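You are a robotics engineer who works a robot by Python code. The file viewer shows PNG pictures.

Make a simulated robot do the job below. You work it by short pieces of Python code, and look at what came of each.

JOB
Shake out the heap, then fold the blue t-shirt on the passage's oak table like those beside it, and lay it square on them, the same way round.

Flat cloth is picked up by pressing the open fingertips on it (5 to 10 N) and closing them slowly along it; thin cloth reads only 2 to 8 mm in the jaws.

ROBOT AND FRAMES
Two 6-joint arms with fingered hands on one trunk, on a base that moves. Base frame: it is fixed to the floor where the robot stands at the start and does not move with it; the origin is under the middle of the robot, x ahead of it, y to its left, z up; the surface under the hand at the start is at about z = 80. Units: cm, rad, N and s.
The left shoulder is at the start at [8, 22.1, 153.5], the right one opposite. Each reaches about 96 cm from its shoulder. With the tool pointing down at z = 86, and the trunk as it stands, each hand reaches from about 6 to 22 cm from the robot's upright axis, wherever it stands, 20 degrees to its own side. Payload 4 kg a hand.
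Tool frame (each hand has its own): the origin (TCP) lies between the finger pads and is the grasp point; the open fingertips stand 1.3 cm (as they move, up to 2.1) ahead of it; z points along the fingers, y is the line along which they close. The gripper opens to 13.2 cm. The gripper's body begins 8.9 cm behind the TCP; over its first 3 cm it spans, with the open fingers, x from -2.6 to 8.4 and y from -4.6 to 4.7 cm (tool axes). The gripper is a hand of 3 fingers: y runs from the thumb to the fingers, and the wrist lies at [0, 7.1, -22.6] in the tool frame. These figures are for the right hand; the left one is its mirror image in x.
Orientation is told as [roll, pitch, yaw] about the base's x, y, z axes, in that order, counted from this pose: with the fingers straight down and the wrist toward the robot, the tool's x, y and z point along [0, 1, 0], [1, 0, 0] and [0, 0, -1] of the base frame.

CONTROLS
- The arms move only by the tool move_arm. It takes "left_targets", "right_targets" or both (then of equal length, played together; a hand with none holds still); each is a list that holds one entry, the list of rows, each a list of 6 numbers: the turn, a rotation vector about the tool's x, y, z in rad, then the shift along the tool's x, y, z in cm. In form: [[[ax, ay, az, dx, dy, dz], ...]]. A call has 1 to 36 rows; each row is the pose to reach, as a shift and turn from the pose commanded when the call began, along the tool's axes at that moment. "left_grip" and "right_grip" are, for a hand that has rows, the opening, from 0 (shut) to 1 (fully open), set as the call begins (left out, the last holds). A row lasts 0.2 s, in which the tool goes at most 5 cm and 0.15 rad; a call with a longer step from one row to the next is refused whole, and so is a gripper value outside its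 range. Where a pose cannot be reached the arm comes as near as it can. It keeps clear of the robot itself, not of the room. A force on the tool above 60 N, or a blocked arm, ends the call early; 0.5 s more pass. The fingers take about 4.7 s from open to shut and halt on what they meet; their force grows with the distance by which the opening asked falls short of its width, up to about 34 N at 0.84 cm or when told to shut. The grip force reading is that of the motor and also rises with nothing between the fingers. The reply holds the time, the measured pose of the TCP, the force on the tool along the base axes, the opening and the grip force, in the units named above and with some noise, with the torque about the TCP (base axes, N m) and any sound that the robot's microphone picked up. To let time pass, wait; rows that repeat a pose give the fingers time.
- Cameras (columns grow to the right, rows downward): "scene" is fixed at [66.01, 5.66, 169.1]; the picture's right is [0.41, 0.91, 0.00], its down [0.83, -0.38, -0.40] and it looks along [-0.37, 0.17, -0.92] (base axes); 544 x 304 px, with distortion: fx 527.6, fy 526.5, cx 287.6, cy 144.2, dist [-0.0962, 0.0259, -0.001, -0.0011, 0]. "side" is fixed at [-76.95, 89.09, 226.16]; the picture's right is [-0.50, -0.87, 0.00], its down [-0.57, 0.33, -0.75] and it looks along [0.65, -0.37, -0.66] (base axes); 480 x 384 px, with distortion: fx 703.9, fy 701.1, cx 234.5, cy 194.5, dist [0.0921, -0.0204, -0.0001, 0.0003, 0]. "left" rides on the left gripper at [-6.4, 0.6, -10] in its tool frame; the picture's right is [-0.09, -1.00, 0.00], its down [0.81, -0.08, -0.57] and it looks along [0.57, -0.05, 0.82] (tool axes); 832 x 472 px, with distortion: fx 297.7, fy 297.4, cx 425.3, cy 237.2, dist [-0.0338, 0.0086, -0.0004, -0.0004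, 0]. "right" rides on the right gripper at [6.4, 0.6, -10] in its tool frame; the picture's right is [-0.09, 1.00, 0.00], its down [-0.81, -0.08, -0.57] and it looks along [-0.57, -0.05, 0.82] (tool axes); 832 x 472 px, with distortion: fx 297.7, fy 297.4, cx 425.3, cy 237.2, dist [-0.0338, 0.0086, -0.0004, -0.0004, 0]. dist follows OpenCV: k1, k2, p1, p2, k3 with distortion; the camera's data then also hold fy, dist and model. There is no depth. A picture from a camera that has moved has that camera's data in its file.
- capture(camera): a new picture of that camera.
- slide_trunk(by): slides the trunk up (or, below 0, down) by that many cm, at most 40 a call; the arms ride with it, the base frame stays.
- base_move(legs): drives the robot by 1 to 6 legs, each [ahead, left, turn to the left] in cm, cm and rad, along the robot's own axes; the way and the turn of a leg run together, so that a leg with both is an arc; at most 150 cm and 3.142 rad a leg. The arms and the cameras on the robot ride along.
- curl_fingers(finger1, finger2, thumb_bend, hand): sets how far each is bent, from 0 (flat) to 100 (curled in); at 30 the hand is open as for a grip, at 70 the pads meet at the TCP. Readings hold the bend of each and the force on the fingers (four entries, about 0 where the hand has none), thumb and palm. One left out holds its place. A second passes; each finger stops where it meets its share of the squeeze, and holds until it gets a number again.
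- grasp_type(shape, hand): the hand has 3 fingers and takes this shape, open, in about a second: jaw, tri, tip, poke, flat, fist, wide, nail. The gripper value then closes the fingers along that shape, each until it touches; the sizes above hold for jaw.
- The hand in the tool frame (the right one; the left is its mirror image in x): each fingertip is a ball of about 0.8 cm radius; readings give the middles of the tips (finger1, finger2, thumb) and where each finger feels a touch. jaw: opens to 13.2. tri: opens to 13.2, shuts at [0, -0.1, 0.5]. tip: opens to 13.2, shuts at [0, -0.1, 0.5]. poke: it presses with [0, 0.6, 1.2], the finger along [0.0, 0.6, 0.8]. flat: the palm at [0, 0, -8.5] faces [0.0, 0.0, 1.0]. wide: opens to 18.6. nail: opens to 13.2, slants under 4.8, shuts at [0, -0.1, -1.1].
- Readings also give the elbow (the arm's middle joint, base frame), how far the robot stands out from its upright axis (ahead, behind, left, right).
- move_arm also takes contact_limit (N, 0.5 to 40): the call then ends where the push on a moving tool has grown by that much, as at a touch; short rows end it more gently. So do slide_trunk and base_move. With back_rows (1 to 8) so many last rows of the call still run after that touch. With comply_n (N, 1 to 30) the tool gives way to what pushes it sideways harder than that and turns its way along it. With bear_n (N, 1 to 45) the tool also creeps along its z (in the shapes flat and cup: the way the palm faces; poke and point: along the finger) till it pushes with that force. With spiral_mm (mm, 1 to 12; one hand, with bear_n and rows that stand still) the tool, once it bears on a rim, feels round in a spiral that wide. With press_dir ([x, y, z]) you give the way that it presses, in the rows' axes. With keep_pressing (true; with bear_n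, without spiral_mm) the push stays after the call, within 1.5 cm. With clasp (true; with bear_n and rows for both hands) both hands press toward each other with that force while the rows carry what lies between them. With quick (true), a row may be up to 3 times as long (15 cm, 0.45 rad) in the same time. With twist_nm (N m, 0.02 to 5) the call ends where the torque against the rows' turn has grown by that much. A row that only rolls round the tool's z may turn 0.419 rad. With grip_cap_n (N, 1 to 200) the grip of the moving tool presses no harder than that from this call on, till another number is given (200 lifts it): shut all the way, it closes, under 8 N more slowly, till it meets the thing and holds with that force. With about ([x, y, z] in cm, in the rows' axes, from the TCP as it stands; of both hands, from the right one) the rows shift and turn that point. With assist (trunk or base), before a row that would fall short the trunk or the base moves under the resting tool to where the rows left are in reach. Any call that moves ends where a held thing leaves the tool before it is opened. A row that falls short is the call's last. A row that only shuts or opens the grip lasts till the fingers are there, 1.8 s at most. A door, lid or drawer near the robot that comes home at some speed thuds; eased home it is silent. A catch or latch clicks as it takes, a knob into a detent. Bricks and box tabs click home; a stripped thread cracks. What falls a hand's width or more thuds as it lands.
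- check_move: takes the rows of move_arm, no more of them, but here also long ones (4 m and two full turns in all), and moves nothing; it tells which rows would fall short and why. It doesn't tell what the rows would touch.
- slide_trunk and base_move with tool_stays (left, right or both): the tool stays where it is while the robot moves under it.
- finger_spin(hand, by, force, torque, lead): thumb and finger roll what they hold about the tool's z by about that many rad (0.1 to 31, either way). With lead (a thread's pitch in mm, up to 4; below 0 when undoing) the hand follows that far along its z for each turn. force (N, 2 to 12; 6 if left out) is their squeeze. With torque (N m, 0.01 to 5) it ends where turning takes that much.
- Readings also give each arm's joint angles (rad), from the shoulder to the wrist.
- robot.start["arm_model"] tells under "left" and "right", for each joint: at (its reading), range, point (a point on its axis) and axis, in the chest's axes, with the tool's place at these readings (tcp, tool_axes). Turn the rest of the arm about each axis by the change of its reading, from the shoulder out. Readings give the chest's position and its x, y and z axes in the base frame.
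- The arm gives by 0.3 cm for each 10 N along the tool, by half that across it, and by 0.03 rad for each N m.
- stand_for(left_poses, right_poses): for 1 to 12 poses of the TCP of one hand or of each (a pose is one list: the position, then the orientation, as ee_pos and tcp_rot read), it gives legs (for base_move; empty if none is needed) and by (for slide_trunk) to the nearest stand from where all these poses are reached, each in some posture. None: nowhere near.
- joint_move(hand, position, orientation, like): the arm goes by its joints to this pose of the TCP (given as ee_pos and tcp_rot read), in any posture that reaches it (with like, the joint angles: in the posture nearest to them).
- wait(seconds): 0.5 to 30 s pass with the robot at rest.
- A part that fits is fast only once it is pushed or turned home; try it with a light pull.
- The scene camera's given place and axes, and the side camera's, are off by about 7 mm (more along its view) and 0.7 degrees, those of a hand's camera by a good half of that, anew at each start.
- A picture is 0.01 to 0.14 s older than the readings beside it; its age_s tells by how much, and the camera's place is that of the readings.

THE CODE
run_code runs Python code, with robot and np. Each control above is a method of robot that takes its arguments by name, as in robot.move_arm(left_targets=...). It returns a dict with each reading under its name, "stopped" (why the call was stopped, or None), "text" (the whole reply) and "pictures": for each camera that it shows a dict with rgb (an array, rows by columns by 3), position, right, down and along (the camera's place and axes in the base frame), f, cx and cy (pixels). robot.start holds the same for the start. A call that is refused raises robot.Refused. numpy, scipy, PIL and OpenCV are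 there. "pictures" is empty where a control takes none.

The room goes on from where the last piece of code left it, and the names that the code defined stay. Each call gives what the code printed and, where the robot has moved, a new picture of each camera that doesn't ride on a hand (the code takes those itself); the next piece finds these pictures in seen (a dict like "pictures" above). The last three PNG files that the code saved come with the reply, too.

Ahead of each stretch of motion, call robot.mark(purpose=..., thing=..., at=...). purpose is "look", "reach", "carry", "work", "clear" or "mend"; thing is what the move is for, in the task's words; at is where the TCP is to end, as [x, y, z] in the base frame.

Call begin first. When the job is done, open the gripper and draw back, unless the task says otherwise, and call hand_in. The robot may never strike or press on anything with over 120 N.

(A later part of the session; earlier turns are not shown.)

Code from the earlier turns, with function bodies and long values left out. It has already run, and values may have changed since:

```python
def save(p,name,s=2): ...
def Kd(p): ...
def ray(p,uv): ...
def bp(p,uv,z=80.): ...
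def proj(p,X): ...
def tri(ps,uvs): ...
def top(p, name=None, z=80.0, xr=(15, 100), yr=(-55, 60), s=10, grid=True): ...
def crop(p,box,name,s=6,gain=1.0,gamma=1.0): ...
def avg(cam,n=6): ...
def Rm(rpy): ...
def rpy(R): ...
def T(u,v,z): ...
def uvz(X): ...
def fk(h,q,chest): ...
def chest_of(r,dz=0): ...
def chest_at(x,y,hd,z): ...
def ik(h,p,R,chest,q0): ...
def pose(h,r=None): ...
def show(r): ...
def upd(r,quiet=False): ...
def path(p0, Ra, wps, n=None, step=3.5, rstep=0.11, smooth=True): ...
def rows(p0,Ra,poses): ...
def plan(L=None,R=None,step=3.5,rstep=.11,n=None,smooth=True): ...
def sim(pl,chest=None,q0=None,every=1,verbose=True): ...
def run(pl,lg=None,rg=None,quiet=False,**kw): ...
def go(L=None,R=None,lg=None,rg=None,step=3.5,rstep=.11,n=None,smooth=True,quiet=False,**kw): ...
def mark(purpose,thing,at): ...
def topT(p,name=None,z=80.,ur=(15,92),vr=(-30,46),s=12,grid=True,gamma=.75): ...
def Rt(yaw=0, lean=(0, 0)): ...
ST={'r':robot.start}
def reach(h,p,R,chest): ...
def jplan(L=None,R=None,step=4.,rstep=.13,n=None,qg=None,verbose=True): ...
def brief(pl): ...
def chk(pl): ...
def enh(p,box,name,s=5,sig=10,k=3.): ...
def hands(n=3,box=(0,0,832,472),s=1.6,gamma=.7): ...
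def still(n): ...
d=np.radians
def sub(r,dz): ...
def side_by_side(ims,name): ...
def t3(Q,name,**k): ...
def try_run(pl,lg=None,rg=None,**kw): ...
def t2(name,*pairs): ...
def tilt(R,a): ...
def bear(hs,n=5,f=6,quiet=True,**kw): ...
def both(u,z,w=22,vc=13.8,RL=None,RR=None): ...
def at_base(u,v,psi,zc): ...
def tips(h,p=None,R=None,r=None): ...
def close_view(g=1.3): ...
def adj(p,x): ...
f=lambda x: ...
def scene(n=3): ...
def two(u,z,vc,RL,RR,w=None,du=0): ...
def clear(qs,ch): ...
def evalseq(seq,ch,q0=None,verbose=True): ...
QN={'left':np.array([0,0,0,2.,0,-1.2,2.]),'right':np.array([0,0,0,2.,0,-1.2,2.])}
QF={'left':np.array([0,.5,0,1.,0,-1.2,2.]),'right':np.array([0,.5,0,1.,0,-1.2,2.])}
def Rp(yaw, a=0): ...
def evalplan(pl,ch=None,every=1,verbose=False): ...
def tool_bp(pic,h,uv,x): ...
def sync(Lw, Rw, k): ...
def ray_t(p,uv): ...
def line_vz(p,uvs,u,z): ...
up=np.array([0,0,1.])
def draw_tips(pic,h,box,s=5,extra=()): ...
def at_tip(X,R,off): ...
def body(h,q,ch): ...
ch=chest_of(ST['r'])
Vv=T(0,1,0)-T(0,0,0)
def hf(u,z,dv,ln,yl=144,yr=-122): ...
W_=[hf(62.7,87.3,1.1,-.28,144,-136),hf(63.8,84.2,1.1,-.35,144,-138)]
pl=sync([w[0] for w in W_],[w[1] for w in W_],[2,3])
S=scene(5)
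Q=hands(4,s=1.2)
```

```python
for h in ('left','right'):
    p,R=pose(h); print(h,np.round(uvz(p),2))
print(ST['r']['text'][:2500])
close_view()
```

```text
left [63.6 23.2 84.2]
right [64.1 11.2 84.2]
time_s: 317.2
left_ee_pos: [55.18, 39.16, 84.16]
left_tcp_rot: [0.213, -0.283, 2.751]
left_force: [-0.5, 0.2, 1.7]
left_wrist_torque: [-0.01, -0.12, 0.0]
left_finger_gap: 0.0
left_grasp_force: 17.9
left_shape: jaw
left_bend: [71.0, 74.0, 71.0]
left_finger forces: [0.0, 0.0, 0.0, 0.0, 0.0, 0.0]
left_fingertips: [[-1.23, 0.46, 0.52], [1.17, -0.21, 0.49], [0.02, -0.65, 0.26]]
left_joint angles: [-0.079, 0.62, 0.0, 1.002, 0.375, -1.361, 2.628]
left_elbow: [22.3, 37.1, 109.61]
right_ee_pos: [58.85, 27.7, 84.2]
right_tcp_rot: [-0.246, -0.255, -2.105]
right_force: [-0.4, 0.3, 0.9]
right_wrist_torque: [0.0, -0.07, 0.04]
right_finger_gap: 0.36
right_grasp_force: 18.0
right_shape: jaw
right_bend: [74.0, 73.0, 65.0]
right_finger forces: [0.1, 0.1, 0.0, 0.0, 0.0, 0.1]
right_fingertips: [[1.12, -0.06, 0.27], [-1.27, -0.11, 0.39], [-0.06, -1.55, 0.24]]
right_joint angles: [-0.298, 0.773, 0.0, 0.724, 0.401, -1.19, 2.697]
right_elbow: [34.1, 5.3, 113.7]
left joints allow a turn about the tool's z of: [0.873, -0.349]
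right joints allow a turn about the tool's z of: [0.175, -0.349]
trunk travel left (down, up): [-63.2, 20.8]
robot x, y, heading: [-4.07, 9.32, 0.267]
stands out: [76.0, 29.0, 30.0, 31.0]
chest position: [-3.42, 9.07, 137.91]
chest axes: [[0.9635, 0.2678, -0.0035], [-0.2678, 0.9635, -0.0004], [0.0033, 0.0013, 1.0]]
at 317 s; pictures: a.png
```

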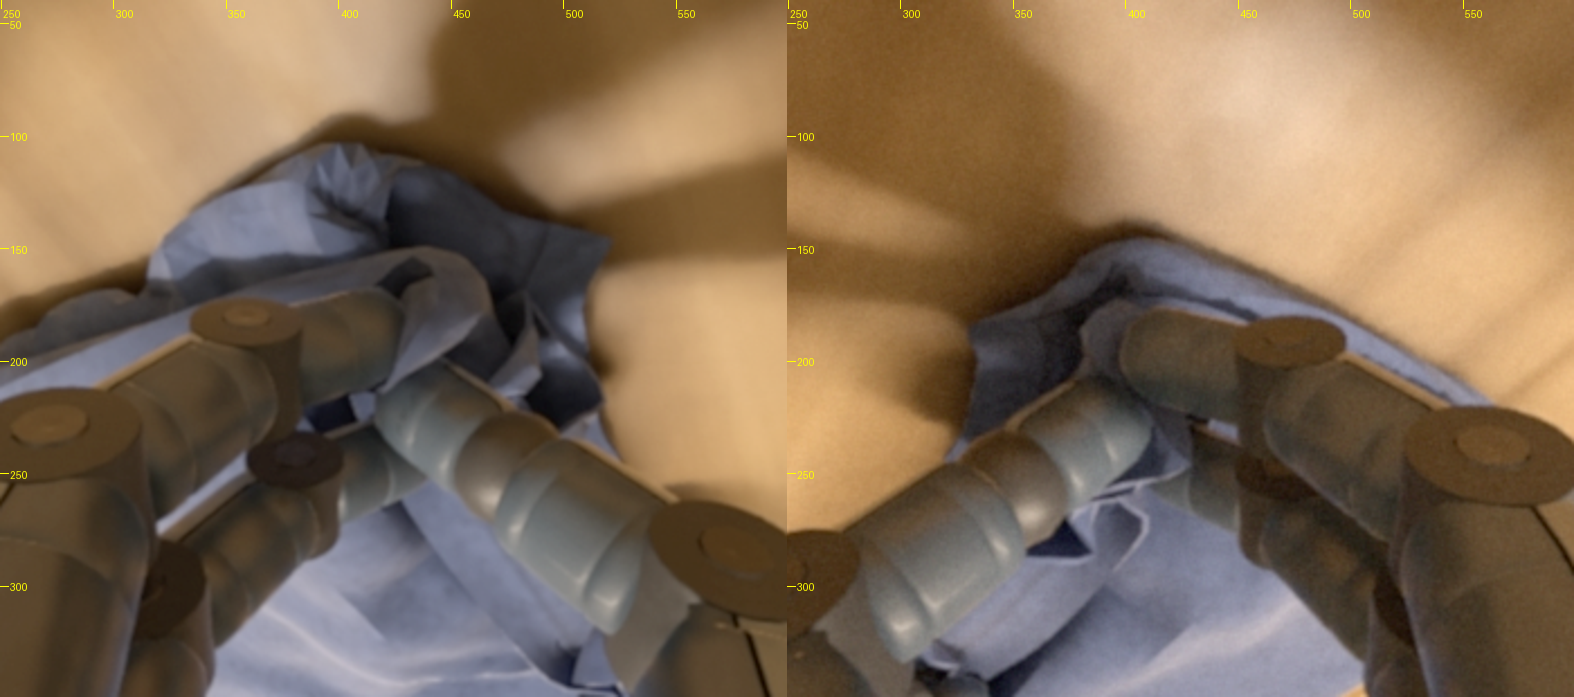

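```python
S=scene(4)
hands(3,s=1.6)
print(type(S))
```

```text
<class 'dict'>
at 317 s; pictures: a.png, b.png
```

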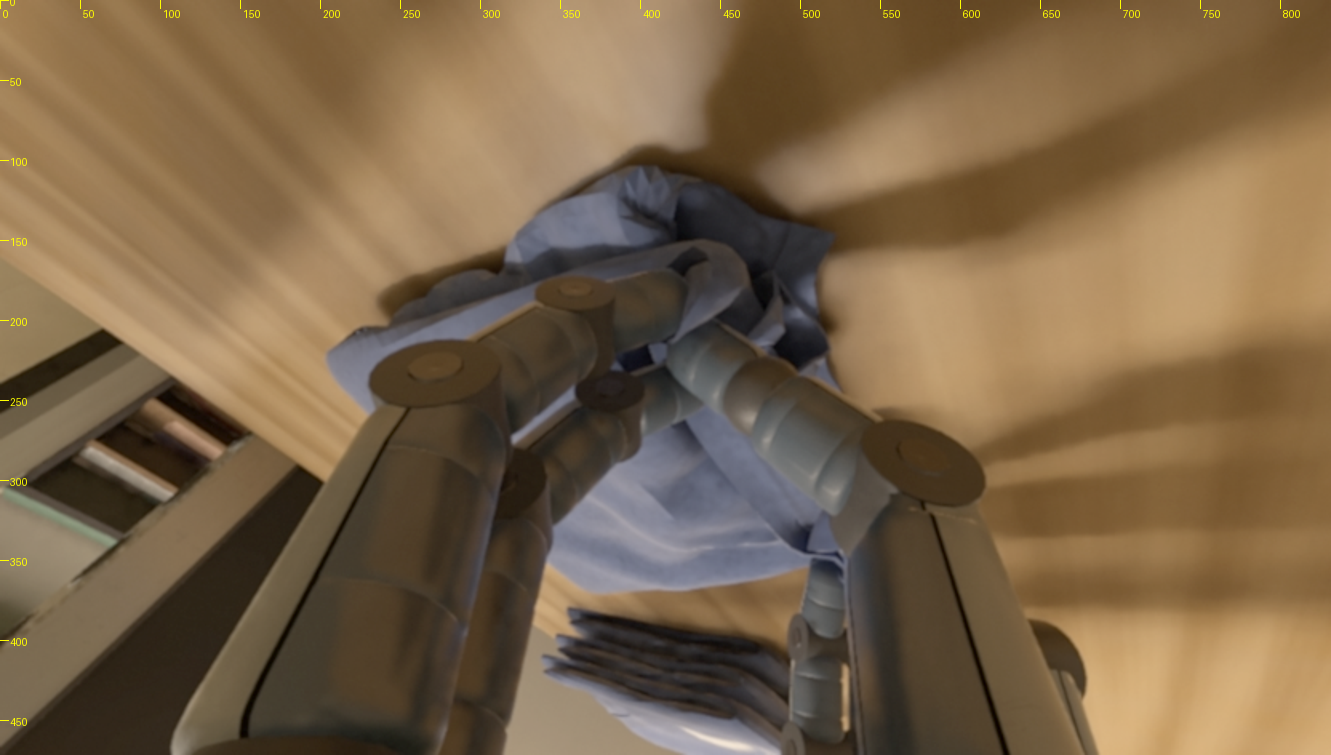

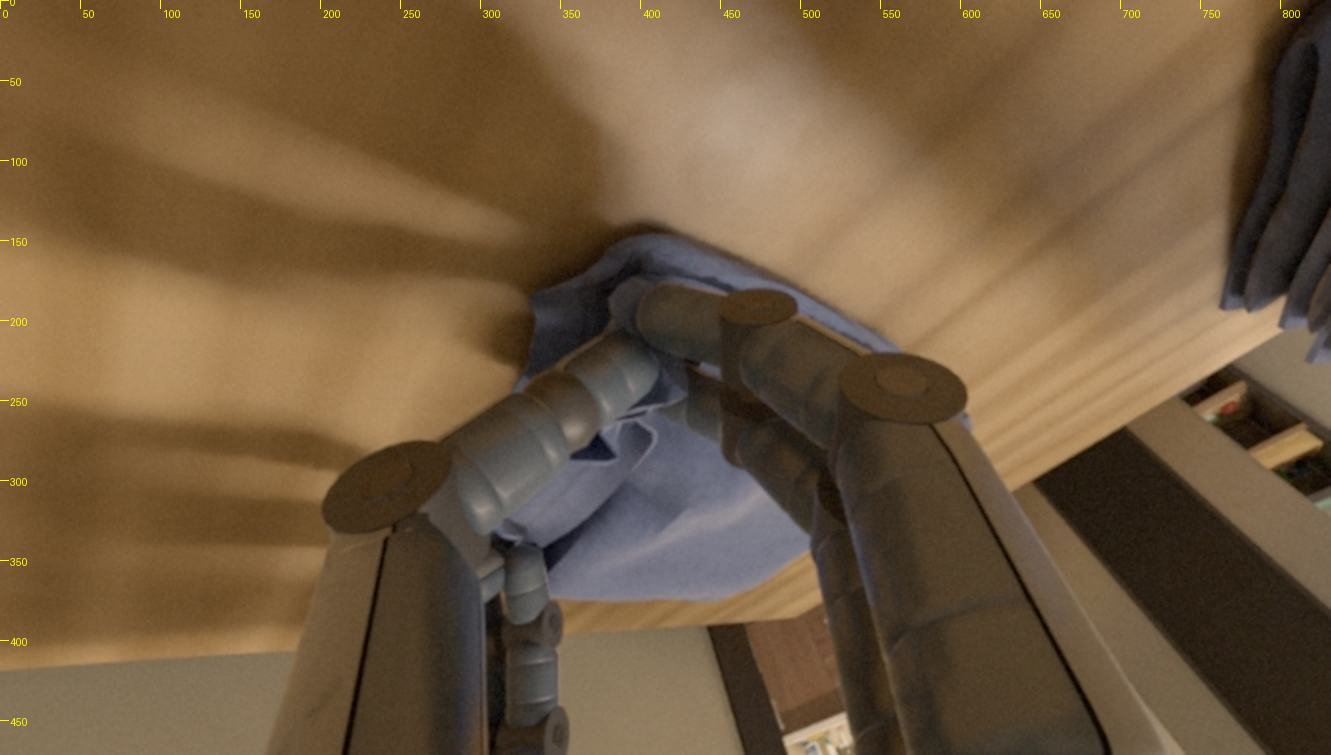

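```python
pL,RL=pose('left'); pR,RR=pose('right')
mark('clear','blue t-shirt',pL+up*6)
pl=sync([(pL+up*0.6+Vv*0.3,RL)],[(pR+up*0.6-Vv*0.3,RR)],4)
r=run(pl,.24,.24)
close_view()
```

```text
left pos [55.12, 39.44, 84.74] uvz [63.6 23.5 84.7] rot [0.213, -0.283, 2.751] F [-0.8, 0.7, 1.2] gap 3.36 gF 0.0 q [-0.07  0.62  0.    1.02  0.38 -1.38  2.63]
right pos [58.88, 27.41, 84.78] uvz [64.  10.9 84.8] rot [-0.246, -0.253, -2.105] F [-0.2, -0.1, 0.2] gap 3.14 gF 0.1 q [-0.3   0.76  0.    0.77  0.4  -1.22  2.7 ]
t 318.5 stopped None chest [-3.41, 9.07, 137.91] [-4.07, 9.32, 0.267]
  > left joints allow a turn about the tool's z of: [0.873, -0.349]
  > right joints allow a turn about the tool's z of: [0.175, -0.524]
at 318 s; pictures: scene, side, a.png
```

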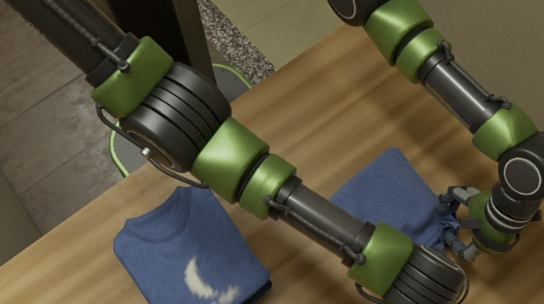

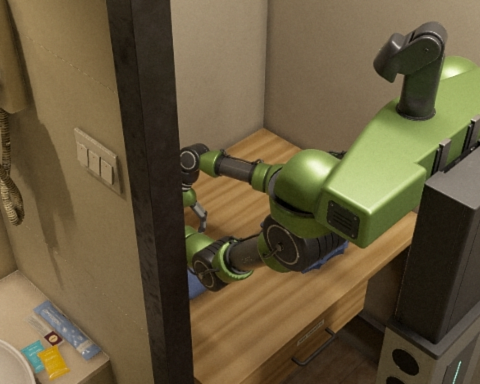

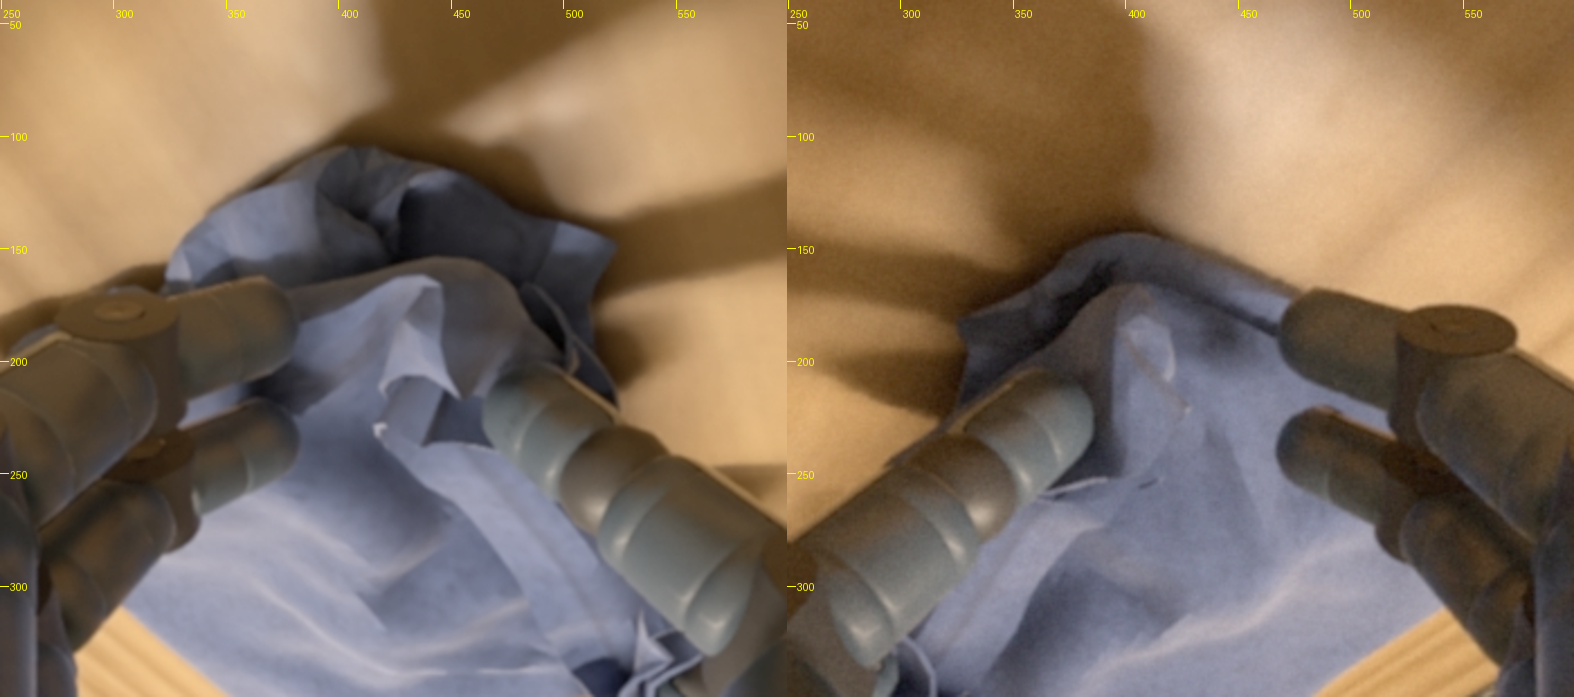

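```python
pL,RL=pose('left'); pR,RR=pose('right')
Lw=[(pL+up*3,RL),(T(58,27,96),Rt(d(144),(-.1,0)))]
Rw=[(pR+up*3,RR),(T(58,8,96),Rt(d(-135),(-.1,0)))]
pl=sync(Lw,Rw,[3,6])
evalplan(pl)
mark('clear','blue t-shirt',T(58,27,96))
r=run(pl)
hands(3,s=1.6)
```

```text
rows 9 ikerr 0.00 {'arms': 3.5, 'wall': 3.6, 'stack': 12.8, 'table': 11.7} q [-0.01  0.37  1.76  0.38 -1.62  2.66] [-0.3   0.44  1.64  0.32 -1.53  2.77]
left pos [48.68, 41.3, 96.11] uvz [57.9 27.  96.1] rot [0.056, -0.086, 2.78] F [-0.7, 0.7, 1.3] gap 3.36 gF 0.0 q [-0.02  0.36  0.    1.78  0.38 -1.63  2.67]
right pos [53.84, 23.05, 96.08] uvz [58.   8.  96.1] rot [-0.066, -0.077, -2.091] F [-0.3, -0.2, -0.5] gap 3.14 gF 0.1 q [-0.31  0.43  0.    1.66  0.31 -1.54  2.78]
t 321.6 stopped None chest [-3.49, 9.05, 137.91] [-4.07, 9.32, 0.267]
  > left joints allow a turn about the tool's z of: [0.873, -0.349]
  > right joints allow a turn about the tool's z of: [0.175, -1.047]
at 322 s; pictures: scene, side, a.png, b.png
```

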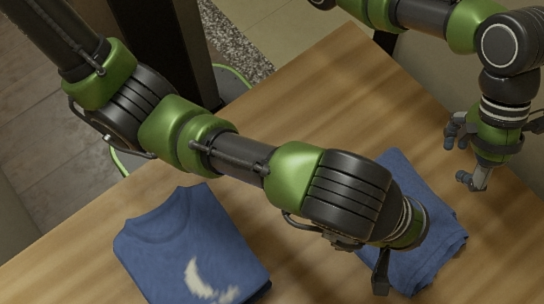

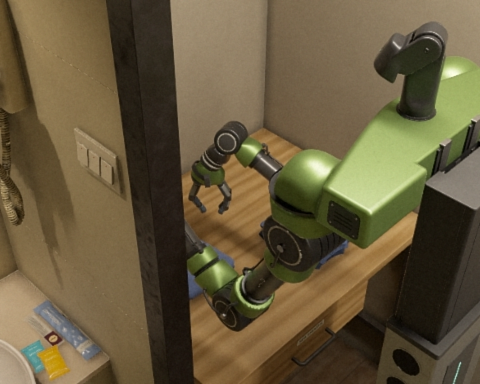

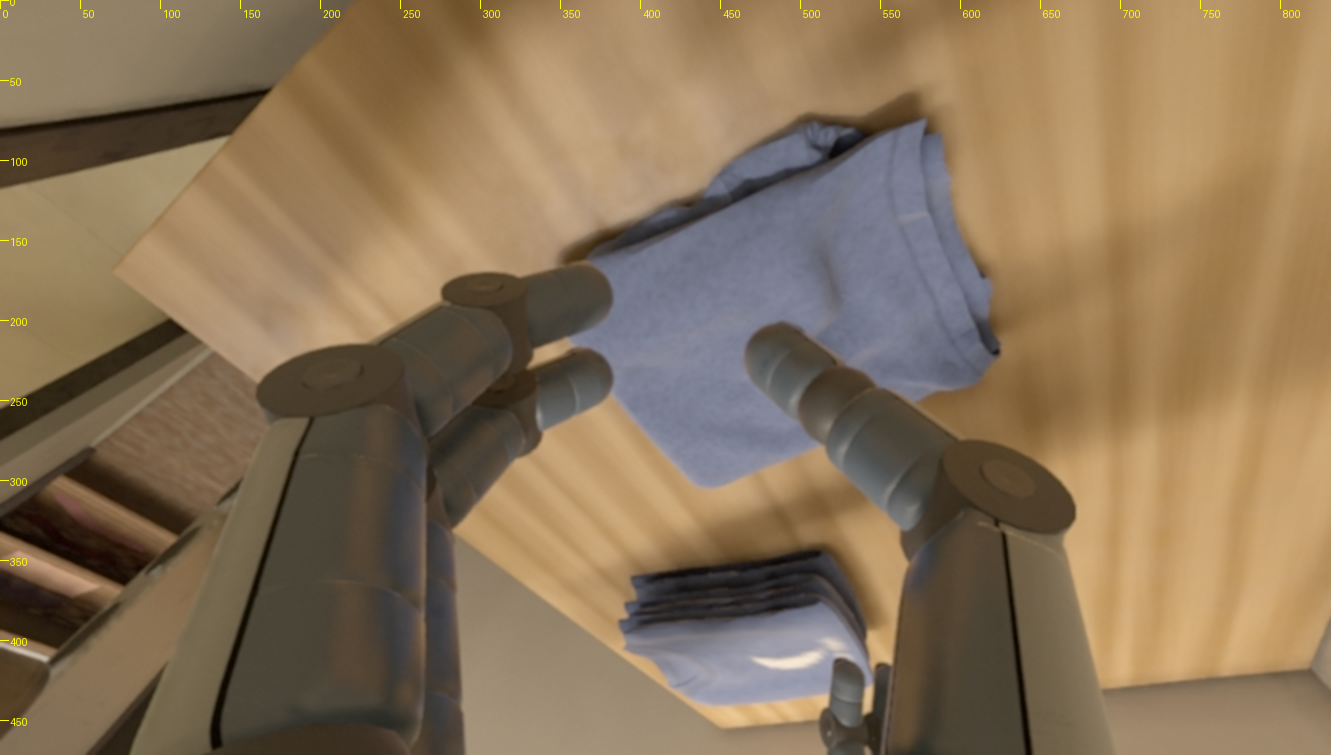

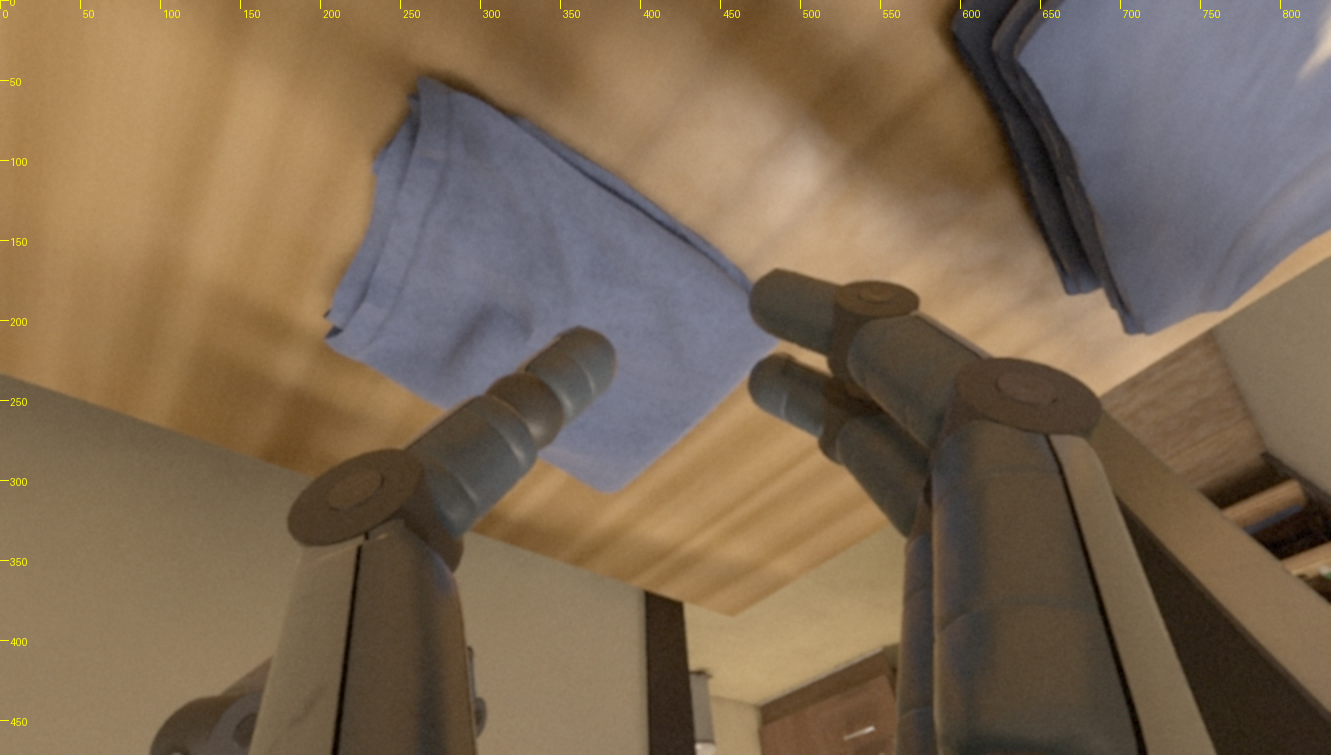

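```python
Q={c:avg(c,5) for c in ('left','right')}
S=scene(5)
print(S.keys())
a=topT(Q['left'],None,82.5,(38,74),(2,34),22)
b=topT(Q['right'],None,82.5,(38,74),(2,34),22)
print(type(a))
side_by_side([a,b],'a.png')
```

```text
dict_keys(['position', 'right', 'down', 'along', 'f', 'cx', 'cy', 'fy', 'dist', 'model', 'age_s', 'rgb'])
<class 'PIL.Image.Image'>
at 322 s; pictures: a.png
```

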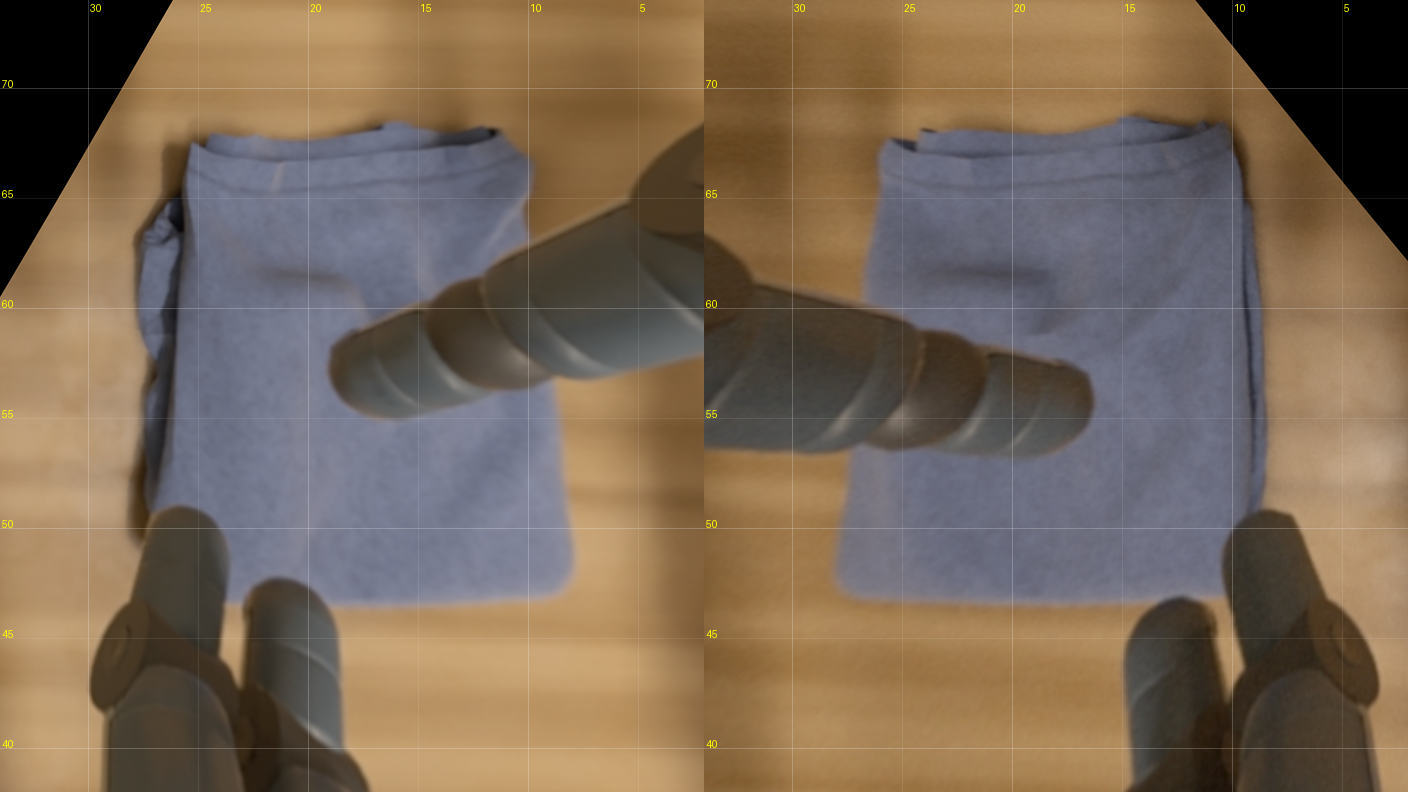

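```python
a=topT(S,None,85.7,(22,58),(-30,4),22)
b=topT(Q['right'],None,85.7,(22,58),(-30,4),22)
side_by_side([a,b],'a.png')
c=crop(Q['left'],(360,320,580,472),6) if False else None
import inspect
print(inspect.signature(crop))
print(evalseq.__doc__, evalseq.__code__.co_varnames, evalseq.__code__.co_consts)
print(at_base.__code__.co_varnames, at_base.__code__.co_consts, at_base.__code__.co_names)
print(QN,QF)
for h in ('left','right'):
    print([j['range'] for j in robot.start['arm_model'][h]['joints']] if 'joints' in robot.start['arm_model'][h] else robot.start['arm_model'][h].keys())
```

```text
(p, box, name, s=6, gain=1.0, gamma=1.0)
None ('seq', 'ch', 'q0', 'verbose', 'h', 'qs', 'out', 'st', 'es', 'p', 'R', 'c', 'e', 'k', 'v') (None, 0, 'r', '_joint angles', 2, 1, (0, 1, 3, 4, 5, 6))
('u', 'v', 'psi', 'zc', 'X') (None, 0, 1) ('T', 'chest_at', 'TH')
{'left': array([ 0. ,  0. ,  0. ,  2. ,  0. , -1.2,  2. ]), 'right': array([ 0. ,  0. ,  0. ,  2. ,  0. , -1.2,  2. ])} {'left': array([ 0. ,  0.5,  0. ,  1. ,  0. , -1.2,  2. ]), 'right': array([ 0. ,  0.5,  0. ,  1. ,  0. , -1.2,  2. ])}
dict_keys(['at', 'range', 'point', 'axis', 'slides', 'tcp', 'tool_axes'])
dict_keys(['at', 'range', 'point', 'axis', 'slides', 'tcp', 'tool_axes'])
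at 322 s; pictures: a.png
```

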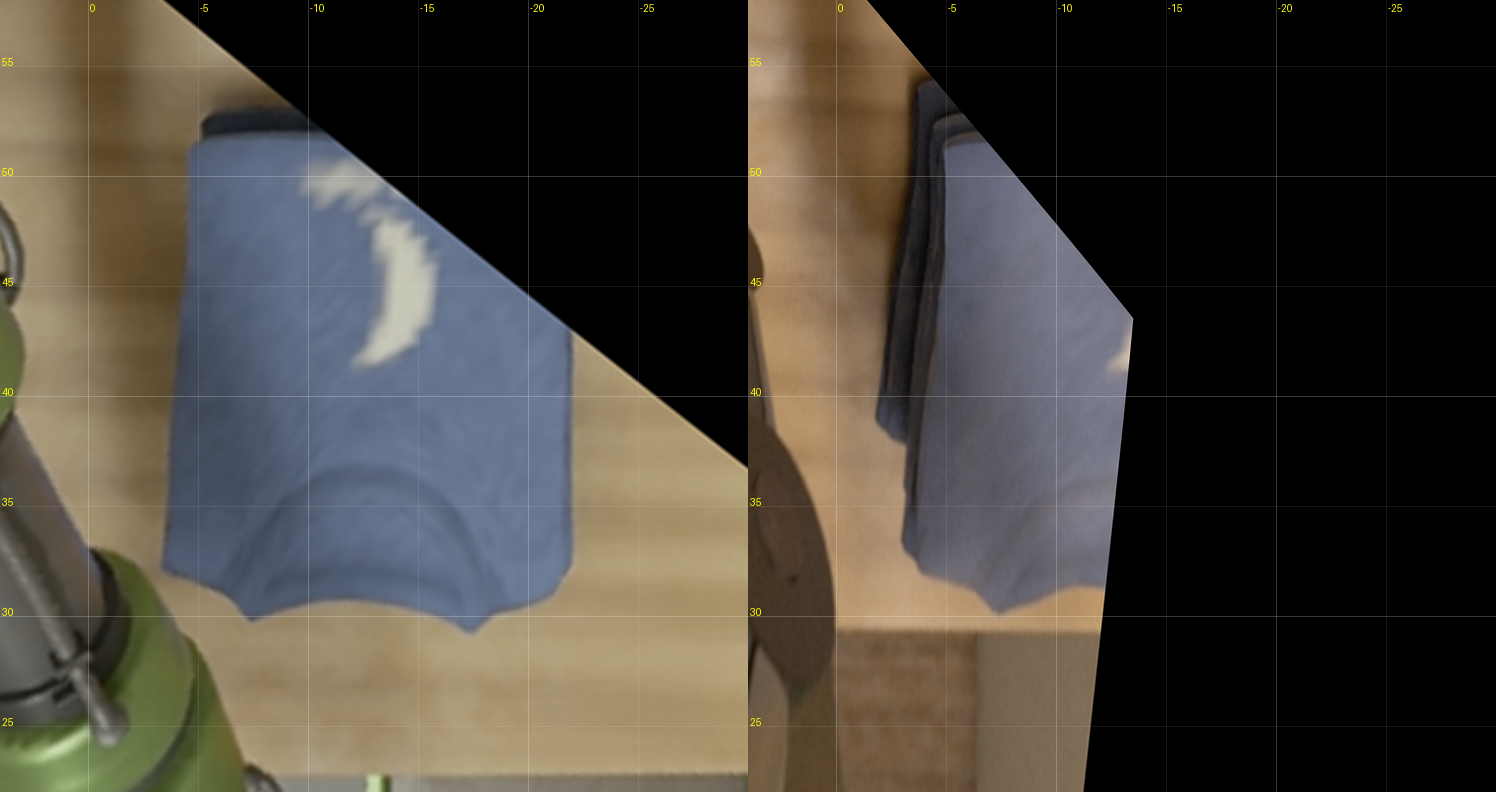

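```python
import dis
print(robot.start['arm_model']['left']['range'])
print(type(pl), pl.keys() if isinstance(pl,dict) else len(pl))
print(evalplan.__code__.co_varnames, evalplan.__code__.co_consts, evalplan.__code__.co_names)
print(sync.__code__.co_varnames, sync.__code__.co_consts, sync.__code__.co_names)
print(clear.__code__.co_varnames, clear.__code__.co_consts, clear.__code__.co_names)
dis.dis(evalseq)
```

```text
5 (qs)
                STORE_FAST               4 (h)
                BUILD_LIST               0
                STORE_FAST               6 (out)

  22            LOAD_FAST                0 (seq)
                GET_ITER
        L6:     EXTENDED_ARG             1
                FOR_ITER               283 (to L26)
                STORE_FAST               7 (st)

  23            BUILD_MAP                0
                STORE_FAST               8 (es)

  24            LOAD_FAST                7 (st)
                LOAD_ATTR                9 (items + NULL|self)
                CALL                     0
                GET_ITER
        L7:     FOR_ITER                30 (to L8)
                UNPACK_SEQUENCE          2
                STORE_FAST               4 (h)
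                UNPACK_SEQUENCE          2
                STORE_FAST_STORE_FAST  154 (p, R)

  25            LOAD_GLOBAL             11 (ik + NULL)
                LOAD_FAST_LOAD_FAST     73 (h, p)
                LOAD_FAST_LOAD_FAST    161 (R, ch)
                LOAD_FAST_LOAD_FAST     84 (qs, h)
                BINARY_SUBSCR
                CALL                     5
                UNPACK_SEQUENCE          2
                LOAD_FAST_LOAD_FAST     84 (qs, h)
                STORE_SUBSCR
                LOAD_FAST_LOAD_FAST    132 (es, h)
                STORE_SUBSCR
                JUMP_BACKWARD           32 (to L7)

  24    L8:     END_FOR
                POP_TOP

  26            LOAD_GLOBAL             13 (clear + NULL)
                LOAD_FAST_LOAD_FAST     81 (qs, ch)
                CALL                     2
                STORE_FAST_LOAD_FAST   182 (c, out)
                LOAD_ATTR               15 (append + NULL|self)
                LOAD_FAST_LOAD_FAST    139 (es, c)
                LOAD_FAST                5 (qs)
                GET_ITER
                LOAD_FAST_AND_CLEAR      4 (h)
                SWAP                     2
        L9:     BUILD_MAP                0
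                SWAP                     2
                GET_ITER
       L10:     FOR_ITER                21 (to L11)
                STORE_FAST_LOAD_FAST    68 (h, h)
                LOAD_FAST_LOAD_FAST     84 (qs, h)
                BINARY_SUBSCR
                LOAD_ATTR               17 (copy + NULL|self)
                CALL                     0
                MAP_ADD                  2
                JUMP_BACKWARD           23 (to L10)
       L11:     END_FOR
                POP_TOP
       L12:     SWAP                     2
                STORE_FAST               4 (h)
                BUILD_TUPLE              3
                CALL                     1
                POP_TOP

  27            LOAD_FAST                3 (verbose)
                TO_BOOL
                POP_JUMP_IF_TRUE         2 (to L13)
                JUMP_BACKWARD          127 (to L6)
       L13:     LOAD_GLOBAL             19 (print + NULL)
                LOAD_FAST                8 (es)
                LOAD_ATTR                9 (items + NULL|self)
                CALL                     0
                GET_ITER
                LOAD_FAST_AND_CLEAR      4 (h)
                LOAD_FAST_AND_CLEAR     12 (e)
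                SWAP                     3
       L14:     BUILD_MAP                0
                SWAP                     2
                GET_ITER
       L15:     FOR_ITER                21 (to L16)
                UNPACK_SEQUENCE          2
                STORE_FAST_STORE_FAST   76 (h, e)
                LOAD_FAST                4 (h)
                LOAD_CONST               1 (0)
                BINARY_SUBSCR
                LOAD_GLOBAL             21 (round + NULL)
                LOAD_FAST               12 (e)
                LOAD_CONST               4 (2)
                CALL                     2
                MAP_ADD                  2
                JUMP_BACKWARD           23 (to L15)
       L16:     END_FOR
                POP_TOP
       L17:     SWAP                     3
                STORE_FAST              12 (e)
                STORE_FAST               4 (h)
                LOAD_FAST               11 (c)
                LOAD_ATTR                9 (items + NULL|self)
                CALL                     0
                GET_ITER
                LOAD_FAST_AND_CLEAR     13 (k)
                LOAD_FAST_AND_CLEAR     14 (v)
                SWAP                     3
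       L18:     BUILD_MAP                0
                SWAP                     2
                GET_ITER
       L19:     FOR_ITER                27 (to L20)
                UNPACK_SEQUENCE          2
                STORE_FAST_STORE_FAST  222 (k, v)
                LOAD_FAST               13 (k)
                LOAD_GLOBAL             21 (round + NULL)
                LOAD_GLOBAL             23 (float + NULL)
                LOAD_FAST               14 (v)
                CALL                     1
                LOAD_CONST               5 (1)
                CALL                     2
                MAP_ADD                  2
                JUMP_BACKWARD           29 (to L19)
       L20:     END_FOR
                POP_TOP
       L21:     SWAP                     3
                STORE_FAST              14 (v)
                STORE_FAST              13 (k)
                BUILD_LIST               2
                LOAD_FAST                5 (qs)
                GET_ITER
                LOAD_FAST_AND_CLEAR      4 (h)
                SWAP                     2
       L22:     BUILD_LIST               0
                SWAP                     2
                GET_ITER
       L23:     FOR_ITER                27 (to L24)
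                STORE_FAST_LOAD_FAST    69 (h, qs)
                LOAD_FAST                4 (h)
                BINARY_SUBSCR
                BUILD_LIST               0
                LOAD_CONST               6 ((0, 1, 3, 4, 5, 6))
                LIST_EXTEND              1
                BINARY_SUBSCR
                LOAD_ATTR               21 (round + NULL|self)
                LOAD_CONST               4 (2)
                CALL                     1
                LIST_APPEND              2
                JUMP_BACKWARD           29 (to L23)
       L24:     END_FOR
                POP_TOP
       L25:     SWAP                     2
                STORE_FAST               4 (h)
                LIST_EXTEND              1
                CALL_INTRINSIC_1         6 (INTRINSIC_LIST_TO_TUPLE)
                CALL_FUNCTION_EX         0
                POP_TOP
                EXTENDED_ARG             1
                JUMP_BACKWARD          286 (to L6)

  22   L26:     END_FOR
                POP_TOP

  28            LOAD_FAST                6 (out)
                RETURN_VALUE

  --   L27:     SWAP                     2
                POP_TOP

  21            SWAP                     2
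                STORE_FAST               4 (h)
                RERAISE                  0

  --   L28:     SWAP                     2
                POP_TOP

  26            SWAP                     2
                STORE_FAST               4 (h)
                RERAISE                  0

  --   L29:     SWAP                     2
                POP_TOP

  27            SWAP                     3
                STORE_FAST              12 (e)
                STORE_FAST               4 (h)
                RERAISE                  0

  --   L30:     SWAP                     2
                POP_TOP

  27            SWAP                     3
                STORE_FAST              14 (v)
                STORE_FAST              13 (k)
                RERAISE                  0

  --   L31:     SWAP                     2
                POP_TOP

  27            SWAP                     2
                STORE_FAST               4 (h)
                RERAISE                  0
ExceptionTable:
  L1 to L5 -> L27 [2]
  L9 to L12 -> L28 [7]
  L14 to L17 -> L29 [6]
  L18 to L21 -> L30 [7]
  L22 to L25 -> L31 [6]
at 322 s; pictures: none, as the robot has not moved
```

```python
print(np.round(robot.start['arm_model']['left']['range'],2).tolist())
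ch=chest_of(ST['r'])
print('pickup')
seq=[{'left':(T(48.2,25.6,z),tilt(Rp(150),.06)),'right':(T(48.4,10.8,z),tilt(Rp(-134),.06))} for z in (88,82)]
seq+=[{'left':(T(u,24.8,z),Rp(148)),'right':(T(u,11.9,z),Rp(-134))} for u,z in ((49.6,82),(51,90),(53,100),(53,110))]
o=evalseq(seq,ch)
for bu,bv,zc in ((-10,-12,137.9),(-14,-11,137.9),(-10,-11,146)):
    print(bu,bv,zc)
    ch2=at_base(bu,bv,0,zc)
    seq=[{'left':(T(u+.3,vm+6.4,z),Rt(d(143),(l,0))),'right':(T(u-.3,vm-6.4,z),Rt(d(-137),(l,0)))} for u,vm,z,l in ((40,-12,110,0),(26,-12.2,106,0),(33,-12.5,104,-.05),(41,-13,99,-.15),(48,-13.4,91,-.3),(51,-13.6,89,-.3))]
    evalseq(seq,ch2,QN)
```

```text
[[-1.87, 1.87], [-1.15, 2.16], [0.0, 0.0], [0.03, 2.57], [-2.86, 2.86], [-2.01, 2.01], [-3.0, 3.0]]
pickup
{'l': 0.0, 'r': 0.0} {'arms': 6.4, 'wall': 6.1, 'stack': 9.7, 'table': 14.3} [-0.06 -0.06  2.03  0.33 -1.28  2.69] [-0.44  0.08  1.87  0.26 -1.24  2.79]
{'l': 0.0, 'r': 0.0} {'arms': 6.4, 'wall': 6.1, 'stack': 7.8, 'table': 9.2} [-0.06 -0.09  1.88  0.35 -1.12  2.63] [-0.44  0.05  1.73  0.28 -1.07  2.74]
{'l': 0.0, 'r': 0.0} {'arms': 3.7, 'wall': 5.9, 'stack': 7.7, 'table': 9.2} [-0.09 -0.02  1.82  0.32 -1.18  2.64] [-0.46  0.13  1.65  0.24 -1.12  2.78]
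{'l': 0.0, 'r': 0.0} {'arms': 3.7, 'wall': 5.2, 'stack': 10.5, 'table': 14.7} [-0.08  0.07  1.96  0.31 -1.4   2.71] [-0.45  0.2   1.79  0.23 -1.33  2.82]
{'l': 0.0, 'r': 0.0} {'arms': 3.7, 'wall': 5.1, 'stack': 12.2, 'table': 15.3} [-0.08  0.24  2.06  0.3  -1.66  2.79] [-0.43  0.36  1.89  0.23 -1.58  2.86]
{'l': 0.0, 'r': 0.0} {'arms': 3.7, 'wall': 4.6, 'stack': 14.5, 'table': 18.4} [-0.08  0.44  2.14  0.32 -1.92  2.88] [-0.43  0.53  1.97  0.24 -1.83  2.92]
-10 -12 137.9
{'l': 0.0, 'r': 0.0} {'arms': 3.6, 'wall': 31.7, 'stack': 16.8, 'table': 18.2} [-0.29  0.4   2.2   0.24 -1.93  2.96] [-0.29  0.4   2.21  0.31 -1.95  2.9 ]
{'l': 0.99, 'r': 0.47} {'arms': 3.5, 'wall': 34.5, 'stack': 18.3, 'table': 19.5} [-0.45  0.05  2.57  0.14 -1.93  3.  ] [-0.44  0.05  2.57  0.22 -1.96  2.98]
{'l': 0.0, 'r': 0.0} {'arms': 3.6, 'wall': 33.2, 'stack': 16.5, 'table': 17.9} [-0.36  0.17  2.33  0.21 -1.86  2.99] [-0.32  0.15  2.35  0.3  -1.89  2.91]
{'l': 0.0, 'r': 0.0} {'arms': 3.6, 'wall': 31.8, 'stack': 11.4, 'table': 17.3} [-0.29  0.3   1.96  0.27 -1.73  2.93] [-0.24  0.28  1.99  0.36 -1.77  2.82]
{'l': 0.0, 'r': 0.0} {'arms': 3.6, 'wall': 30.7, 'stack': 3.3, 'table': 17.7} [-0.24  0.46  1.45  0.32 -1.54  2.85] [-0.18  0.44  1.48  0.4  -1.6   2.72]
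{'l': 0.0, 'r': 0.0} {'arms': 3.6, 'wall': 30.5, 'stack': 1.3, 'table': 15.7} [-0.23  0.54  1.27  0.33 -1.45  2.81] [-0.17  0.51  1.31  0.41 -1.51  2.67]
-14 -11 137.9
{'l': 0.0, 'r': 0.0} {'arms': 3.6, 'wall': 31.9, 'stack': 18.6, 'table': 19.7} [-0.29  0.48  2.07  0.24 -1.87  2.94] [-0.24  0.46  2.09  0.34 -1.91  2.85]
{'l': 0.52, 'r': 0.0} {'arms': 3.7, 'wall': 35.1, 'stack': 18.5, 'table': 20.8} [-0.43  0.13  2.46  0.15 -1.9   3.  ] [-0.35  0.11  2.49  0.27 -1.93  2.93]
{'l': 0.0, 'r': 0.0} {'arms': 3.6, 'wall': 33.6, 'stack': 16.5, 'table': 19.3} [-0.35  0.25  2.21  0.21 -1.82  2.98] [-0.26  0.23  2.24  0.33 -1.87  2.86]
{'l': 0.0, 'r': 0.0} {'arms': 3.6, 'wall': 32.0, 'stack': 11.4, 'table': 18.9} [-0.28  0.39  1.82  0.27 -1.68  2.91] [-0.19  0.36  1.86  0.38 -1.74  2.78]
{'l': 0.0, 'r': 0.0} {'arms': 3.6, 'wall': 30.7, 'stack': 3.3, 'table': 17.7} [-0.24  0.58  1.26  0.32 -1.47  2.83] [-0.15  0.55  1.31  0.41 -1.55  2.67]
{'l': 0.0, 'r': 0.0} {'arms': 3.6, 'wall': 30.5, 'stack': 1.3, 'table': 15.7} [-0.23  0.67  1.04  0.33 -1.35  2.78] [-0.14  0.63  1.11  0.42 -1.44  2.61]
-10 -11 146
{'l': 0.0, 'r': 0.0} {'arms': 3.6, 'wall': 31.5, 'stack': 22.5, 'table': 24.9} [-0.32  0.24  2.13  0.21 -1.7   2.92] [-0.26  0.22  2.16  0.31 -1.74  2.81]
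{'l': 0.54, 'r': 0.0} {'arms': 3.9, 'wall': 34.0, 'stack': 18.5, 'table': 29.1} [-0.48 -0.15  2.45  0.12 -1.61  3.  ] [-0.4  -0.18  2.48  0.22 -1.64  2.88]
{'l': 0.0, 'r': 0.0} {'arms': 3.6, 'wall': 32.8, 'stack': 16.5, 'table': 26.4} [-0.39  0.02  2.21  0.18 -1.6   2.96] [-0.29 -0.01  2.25  0.3  -1.64  2.81]
{'l': 0.0, 'r': 0.0} {'arms': 3.6, 'wall': 31.5, 'stack': 11.4, 'table': 24.6} [-0.31  0.21  1.83  0.25 -1.51  2.89] [-0.21  0.17  1.87  0.36 -1.56  2.73]
{'l': 0.0, 'r': 0.0} {'arms': 3.6, 'wall': 30.1, 'stack': 3.3, 'table': 17.7} [-0.26  0.44  1.25  0.32 -1.32  2.8 ] [-0.16  0.4   1.3   0.41 -1.4   2.62]
{'l': 0.0, 'r': 0.0} {'arms': 3.6, 'wall': 29.9, 'stack': 1.3, 'table': 15.7} [-0.25  0.54  1.03  0.34 -1.21  2.75] [-0.15  0.5   1.1   0.43 -1.3   2.56]
at 322 s; pictures: none, as the robot has not moved
```

```python
RLg=tilt(Rp(150),.06); RRg=tilt(Rp(-135),.06)
pl=sync([(T(48.2,25.6,87),RLg)],[(T(48.4,10.8,87),RRg)],8)
evalplan(pl)
mark('reach','blue t-shirt',T(48.2,25.6,82.3))
r=run(pl,.27,.27)
Q={c:avg(c,4) for c in ('left','right')}
a=topT(Q['left'],None,82,(40,60),(17,35),36)
b=topT(Q['right'],None,82,(40,60),(1,19),36)
side_by_side([a,b],'c.png')
hands(3,s=1.6)
for h in ('left','right'): print(h,tips(h))
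```

```text
rows 8 ikerr 0.00 {'arms': 6.5, 'wall': 4.0, 'stack': 9.4, 'table': 14.0} q [-0.06 -0.07  2.01  0.33 -1.26  2.68] [-0.45  0.07  1.85  0.24 -1.21  2.81]
left pos [39.78, 37.46, 86.95] uvz [48.3 25.6 87. ] rot [-0.002, 0.061, 2.878] F [-0.7, 1.3, 1.2] gap 3.7 gF 0.1 q [-0.06 -0.07  0.    2.02  0.34 -1.26  2.68]
right pos [43.86, 23.19, 87.04] uvz [48.4 10.8 87. ] rot [0.0, 0.061, -2.091] F [0.4, -0.8, 0.1] gap 3.47 gF 0.0 q [-0.45  0.06  0.    1.87  0.24 -1.21  2.81]
t 324.0 stopped None chest [-3.61, 9.02, 137.91] [-4.07, 9.32, 0.267]
  > left joints allow a turn about the tool's z of: [1.222, -0.175]
  > right joints allow a turn about the tool's z of: [0.175, -1.396]
left [[46.7 28.  86.3]
 [45.5 25.9 86.2]
 [50.6 24.3 86.7]]
right [[47.5  8.3 86.2]
 [45.8  9.9 86.4]
 [50.4 12.8 86.8]]
at 324 s; pictures: scene, side, c.png, a.png, b.png
```

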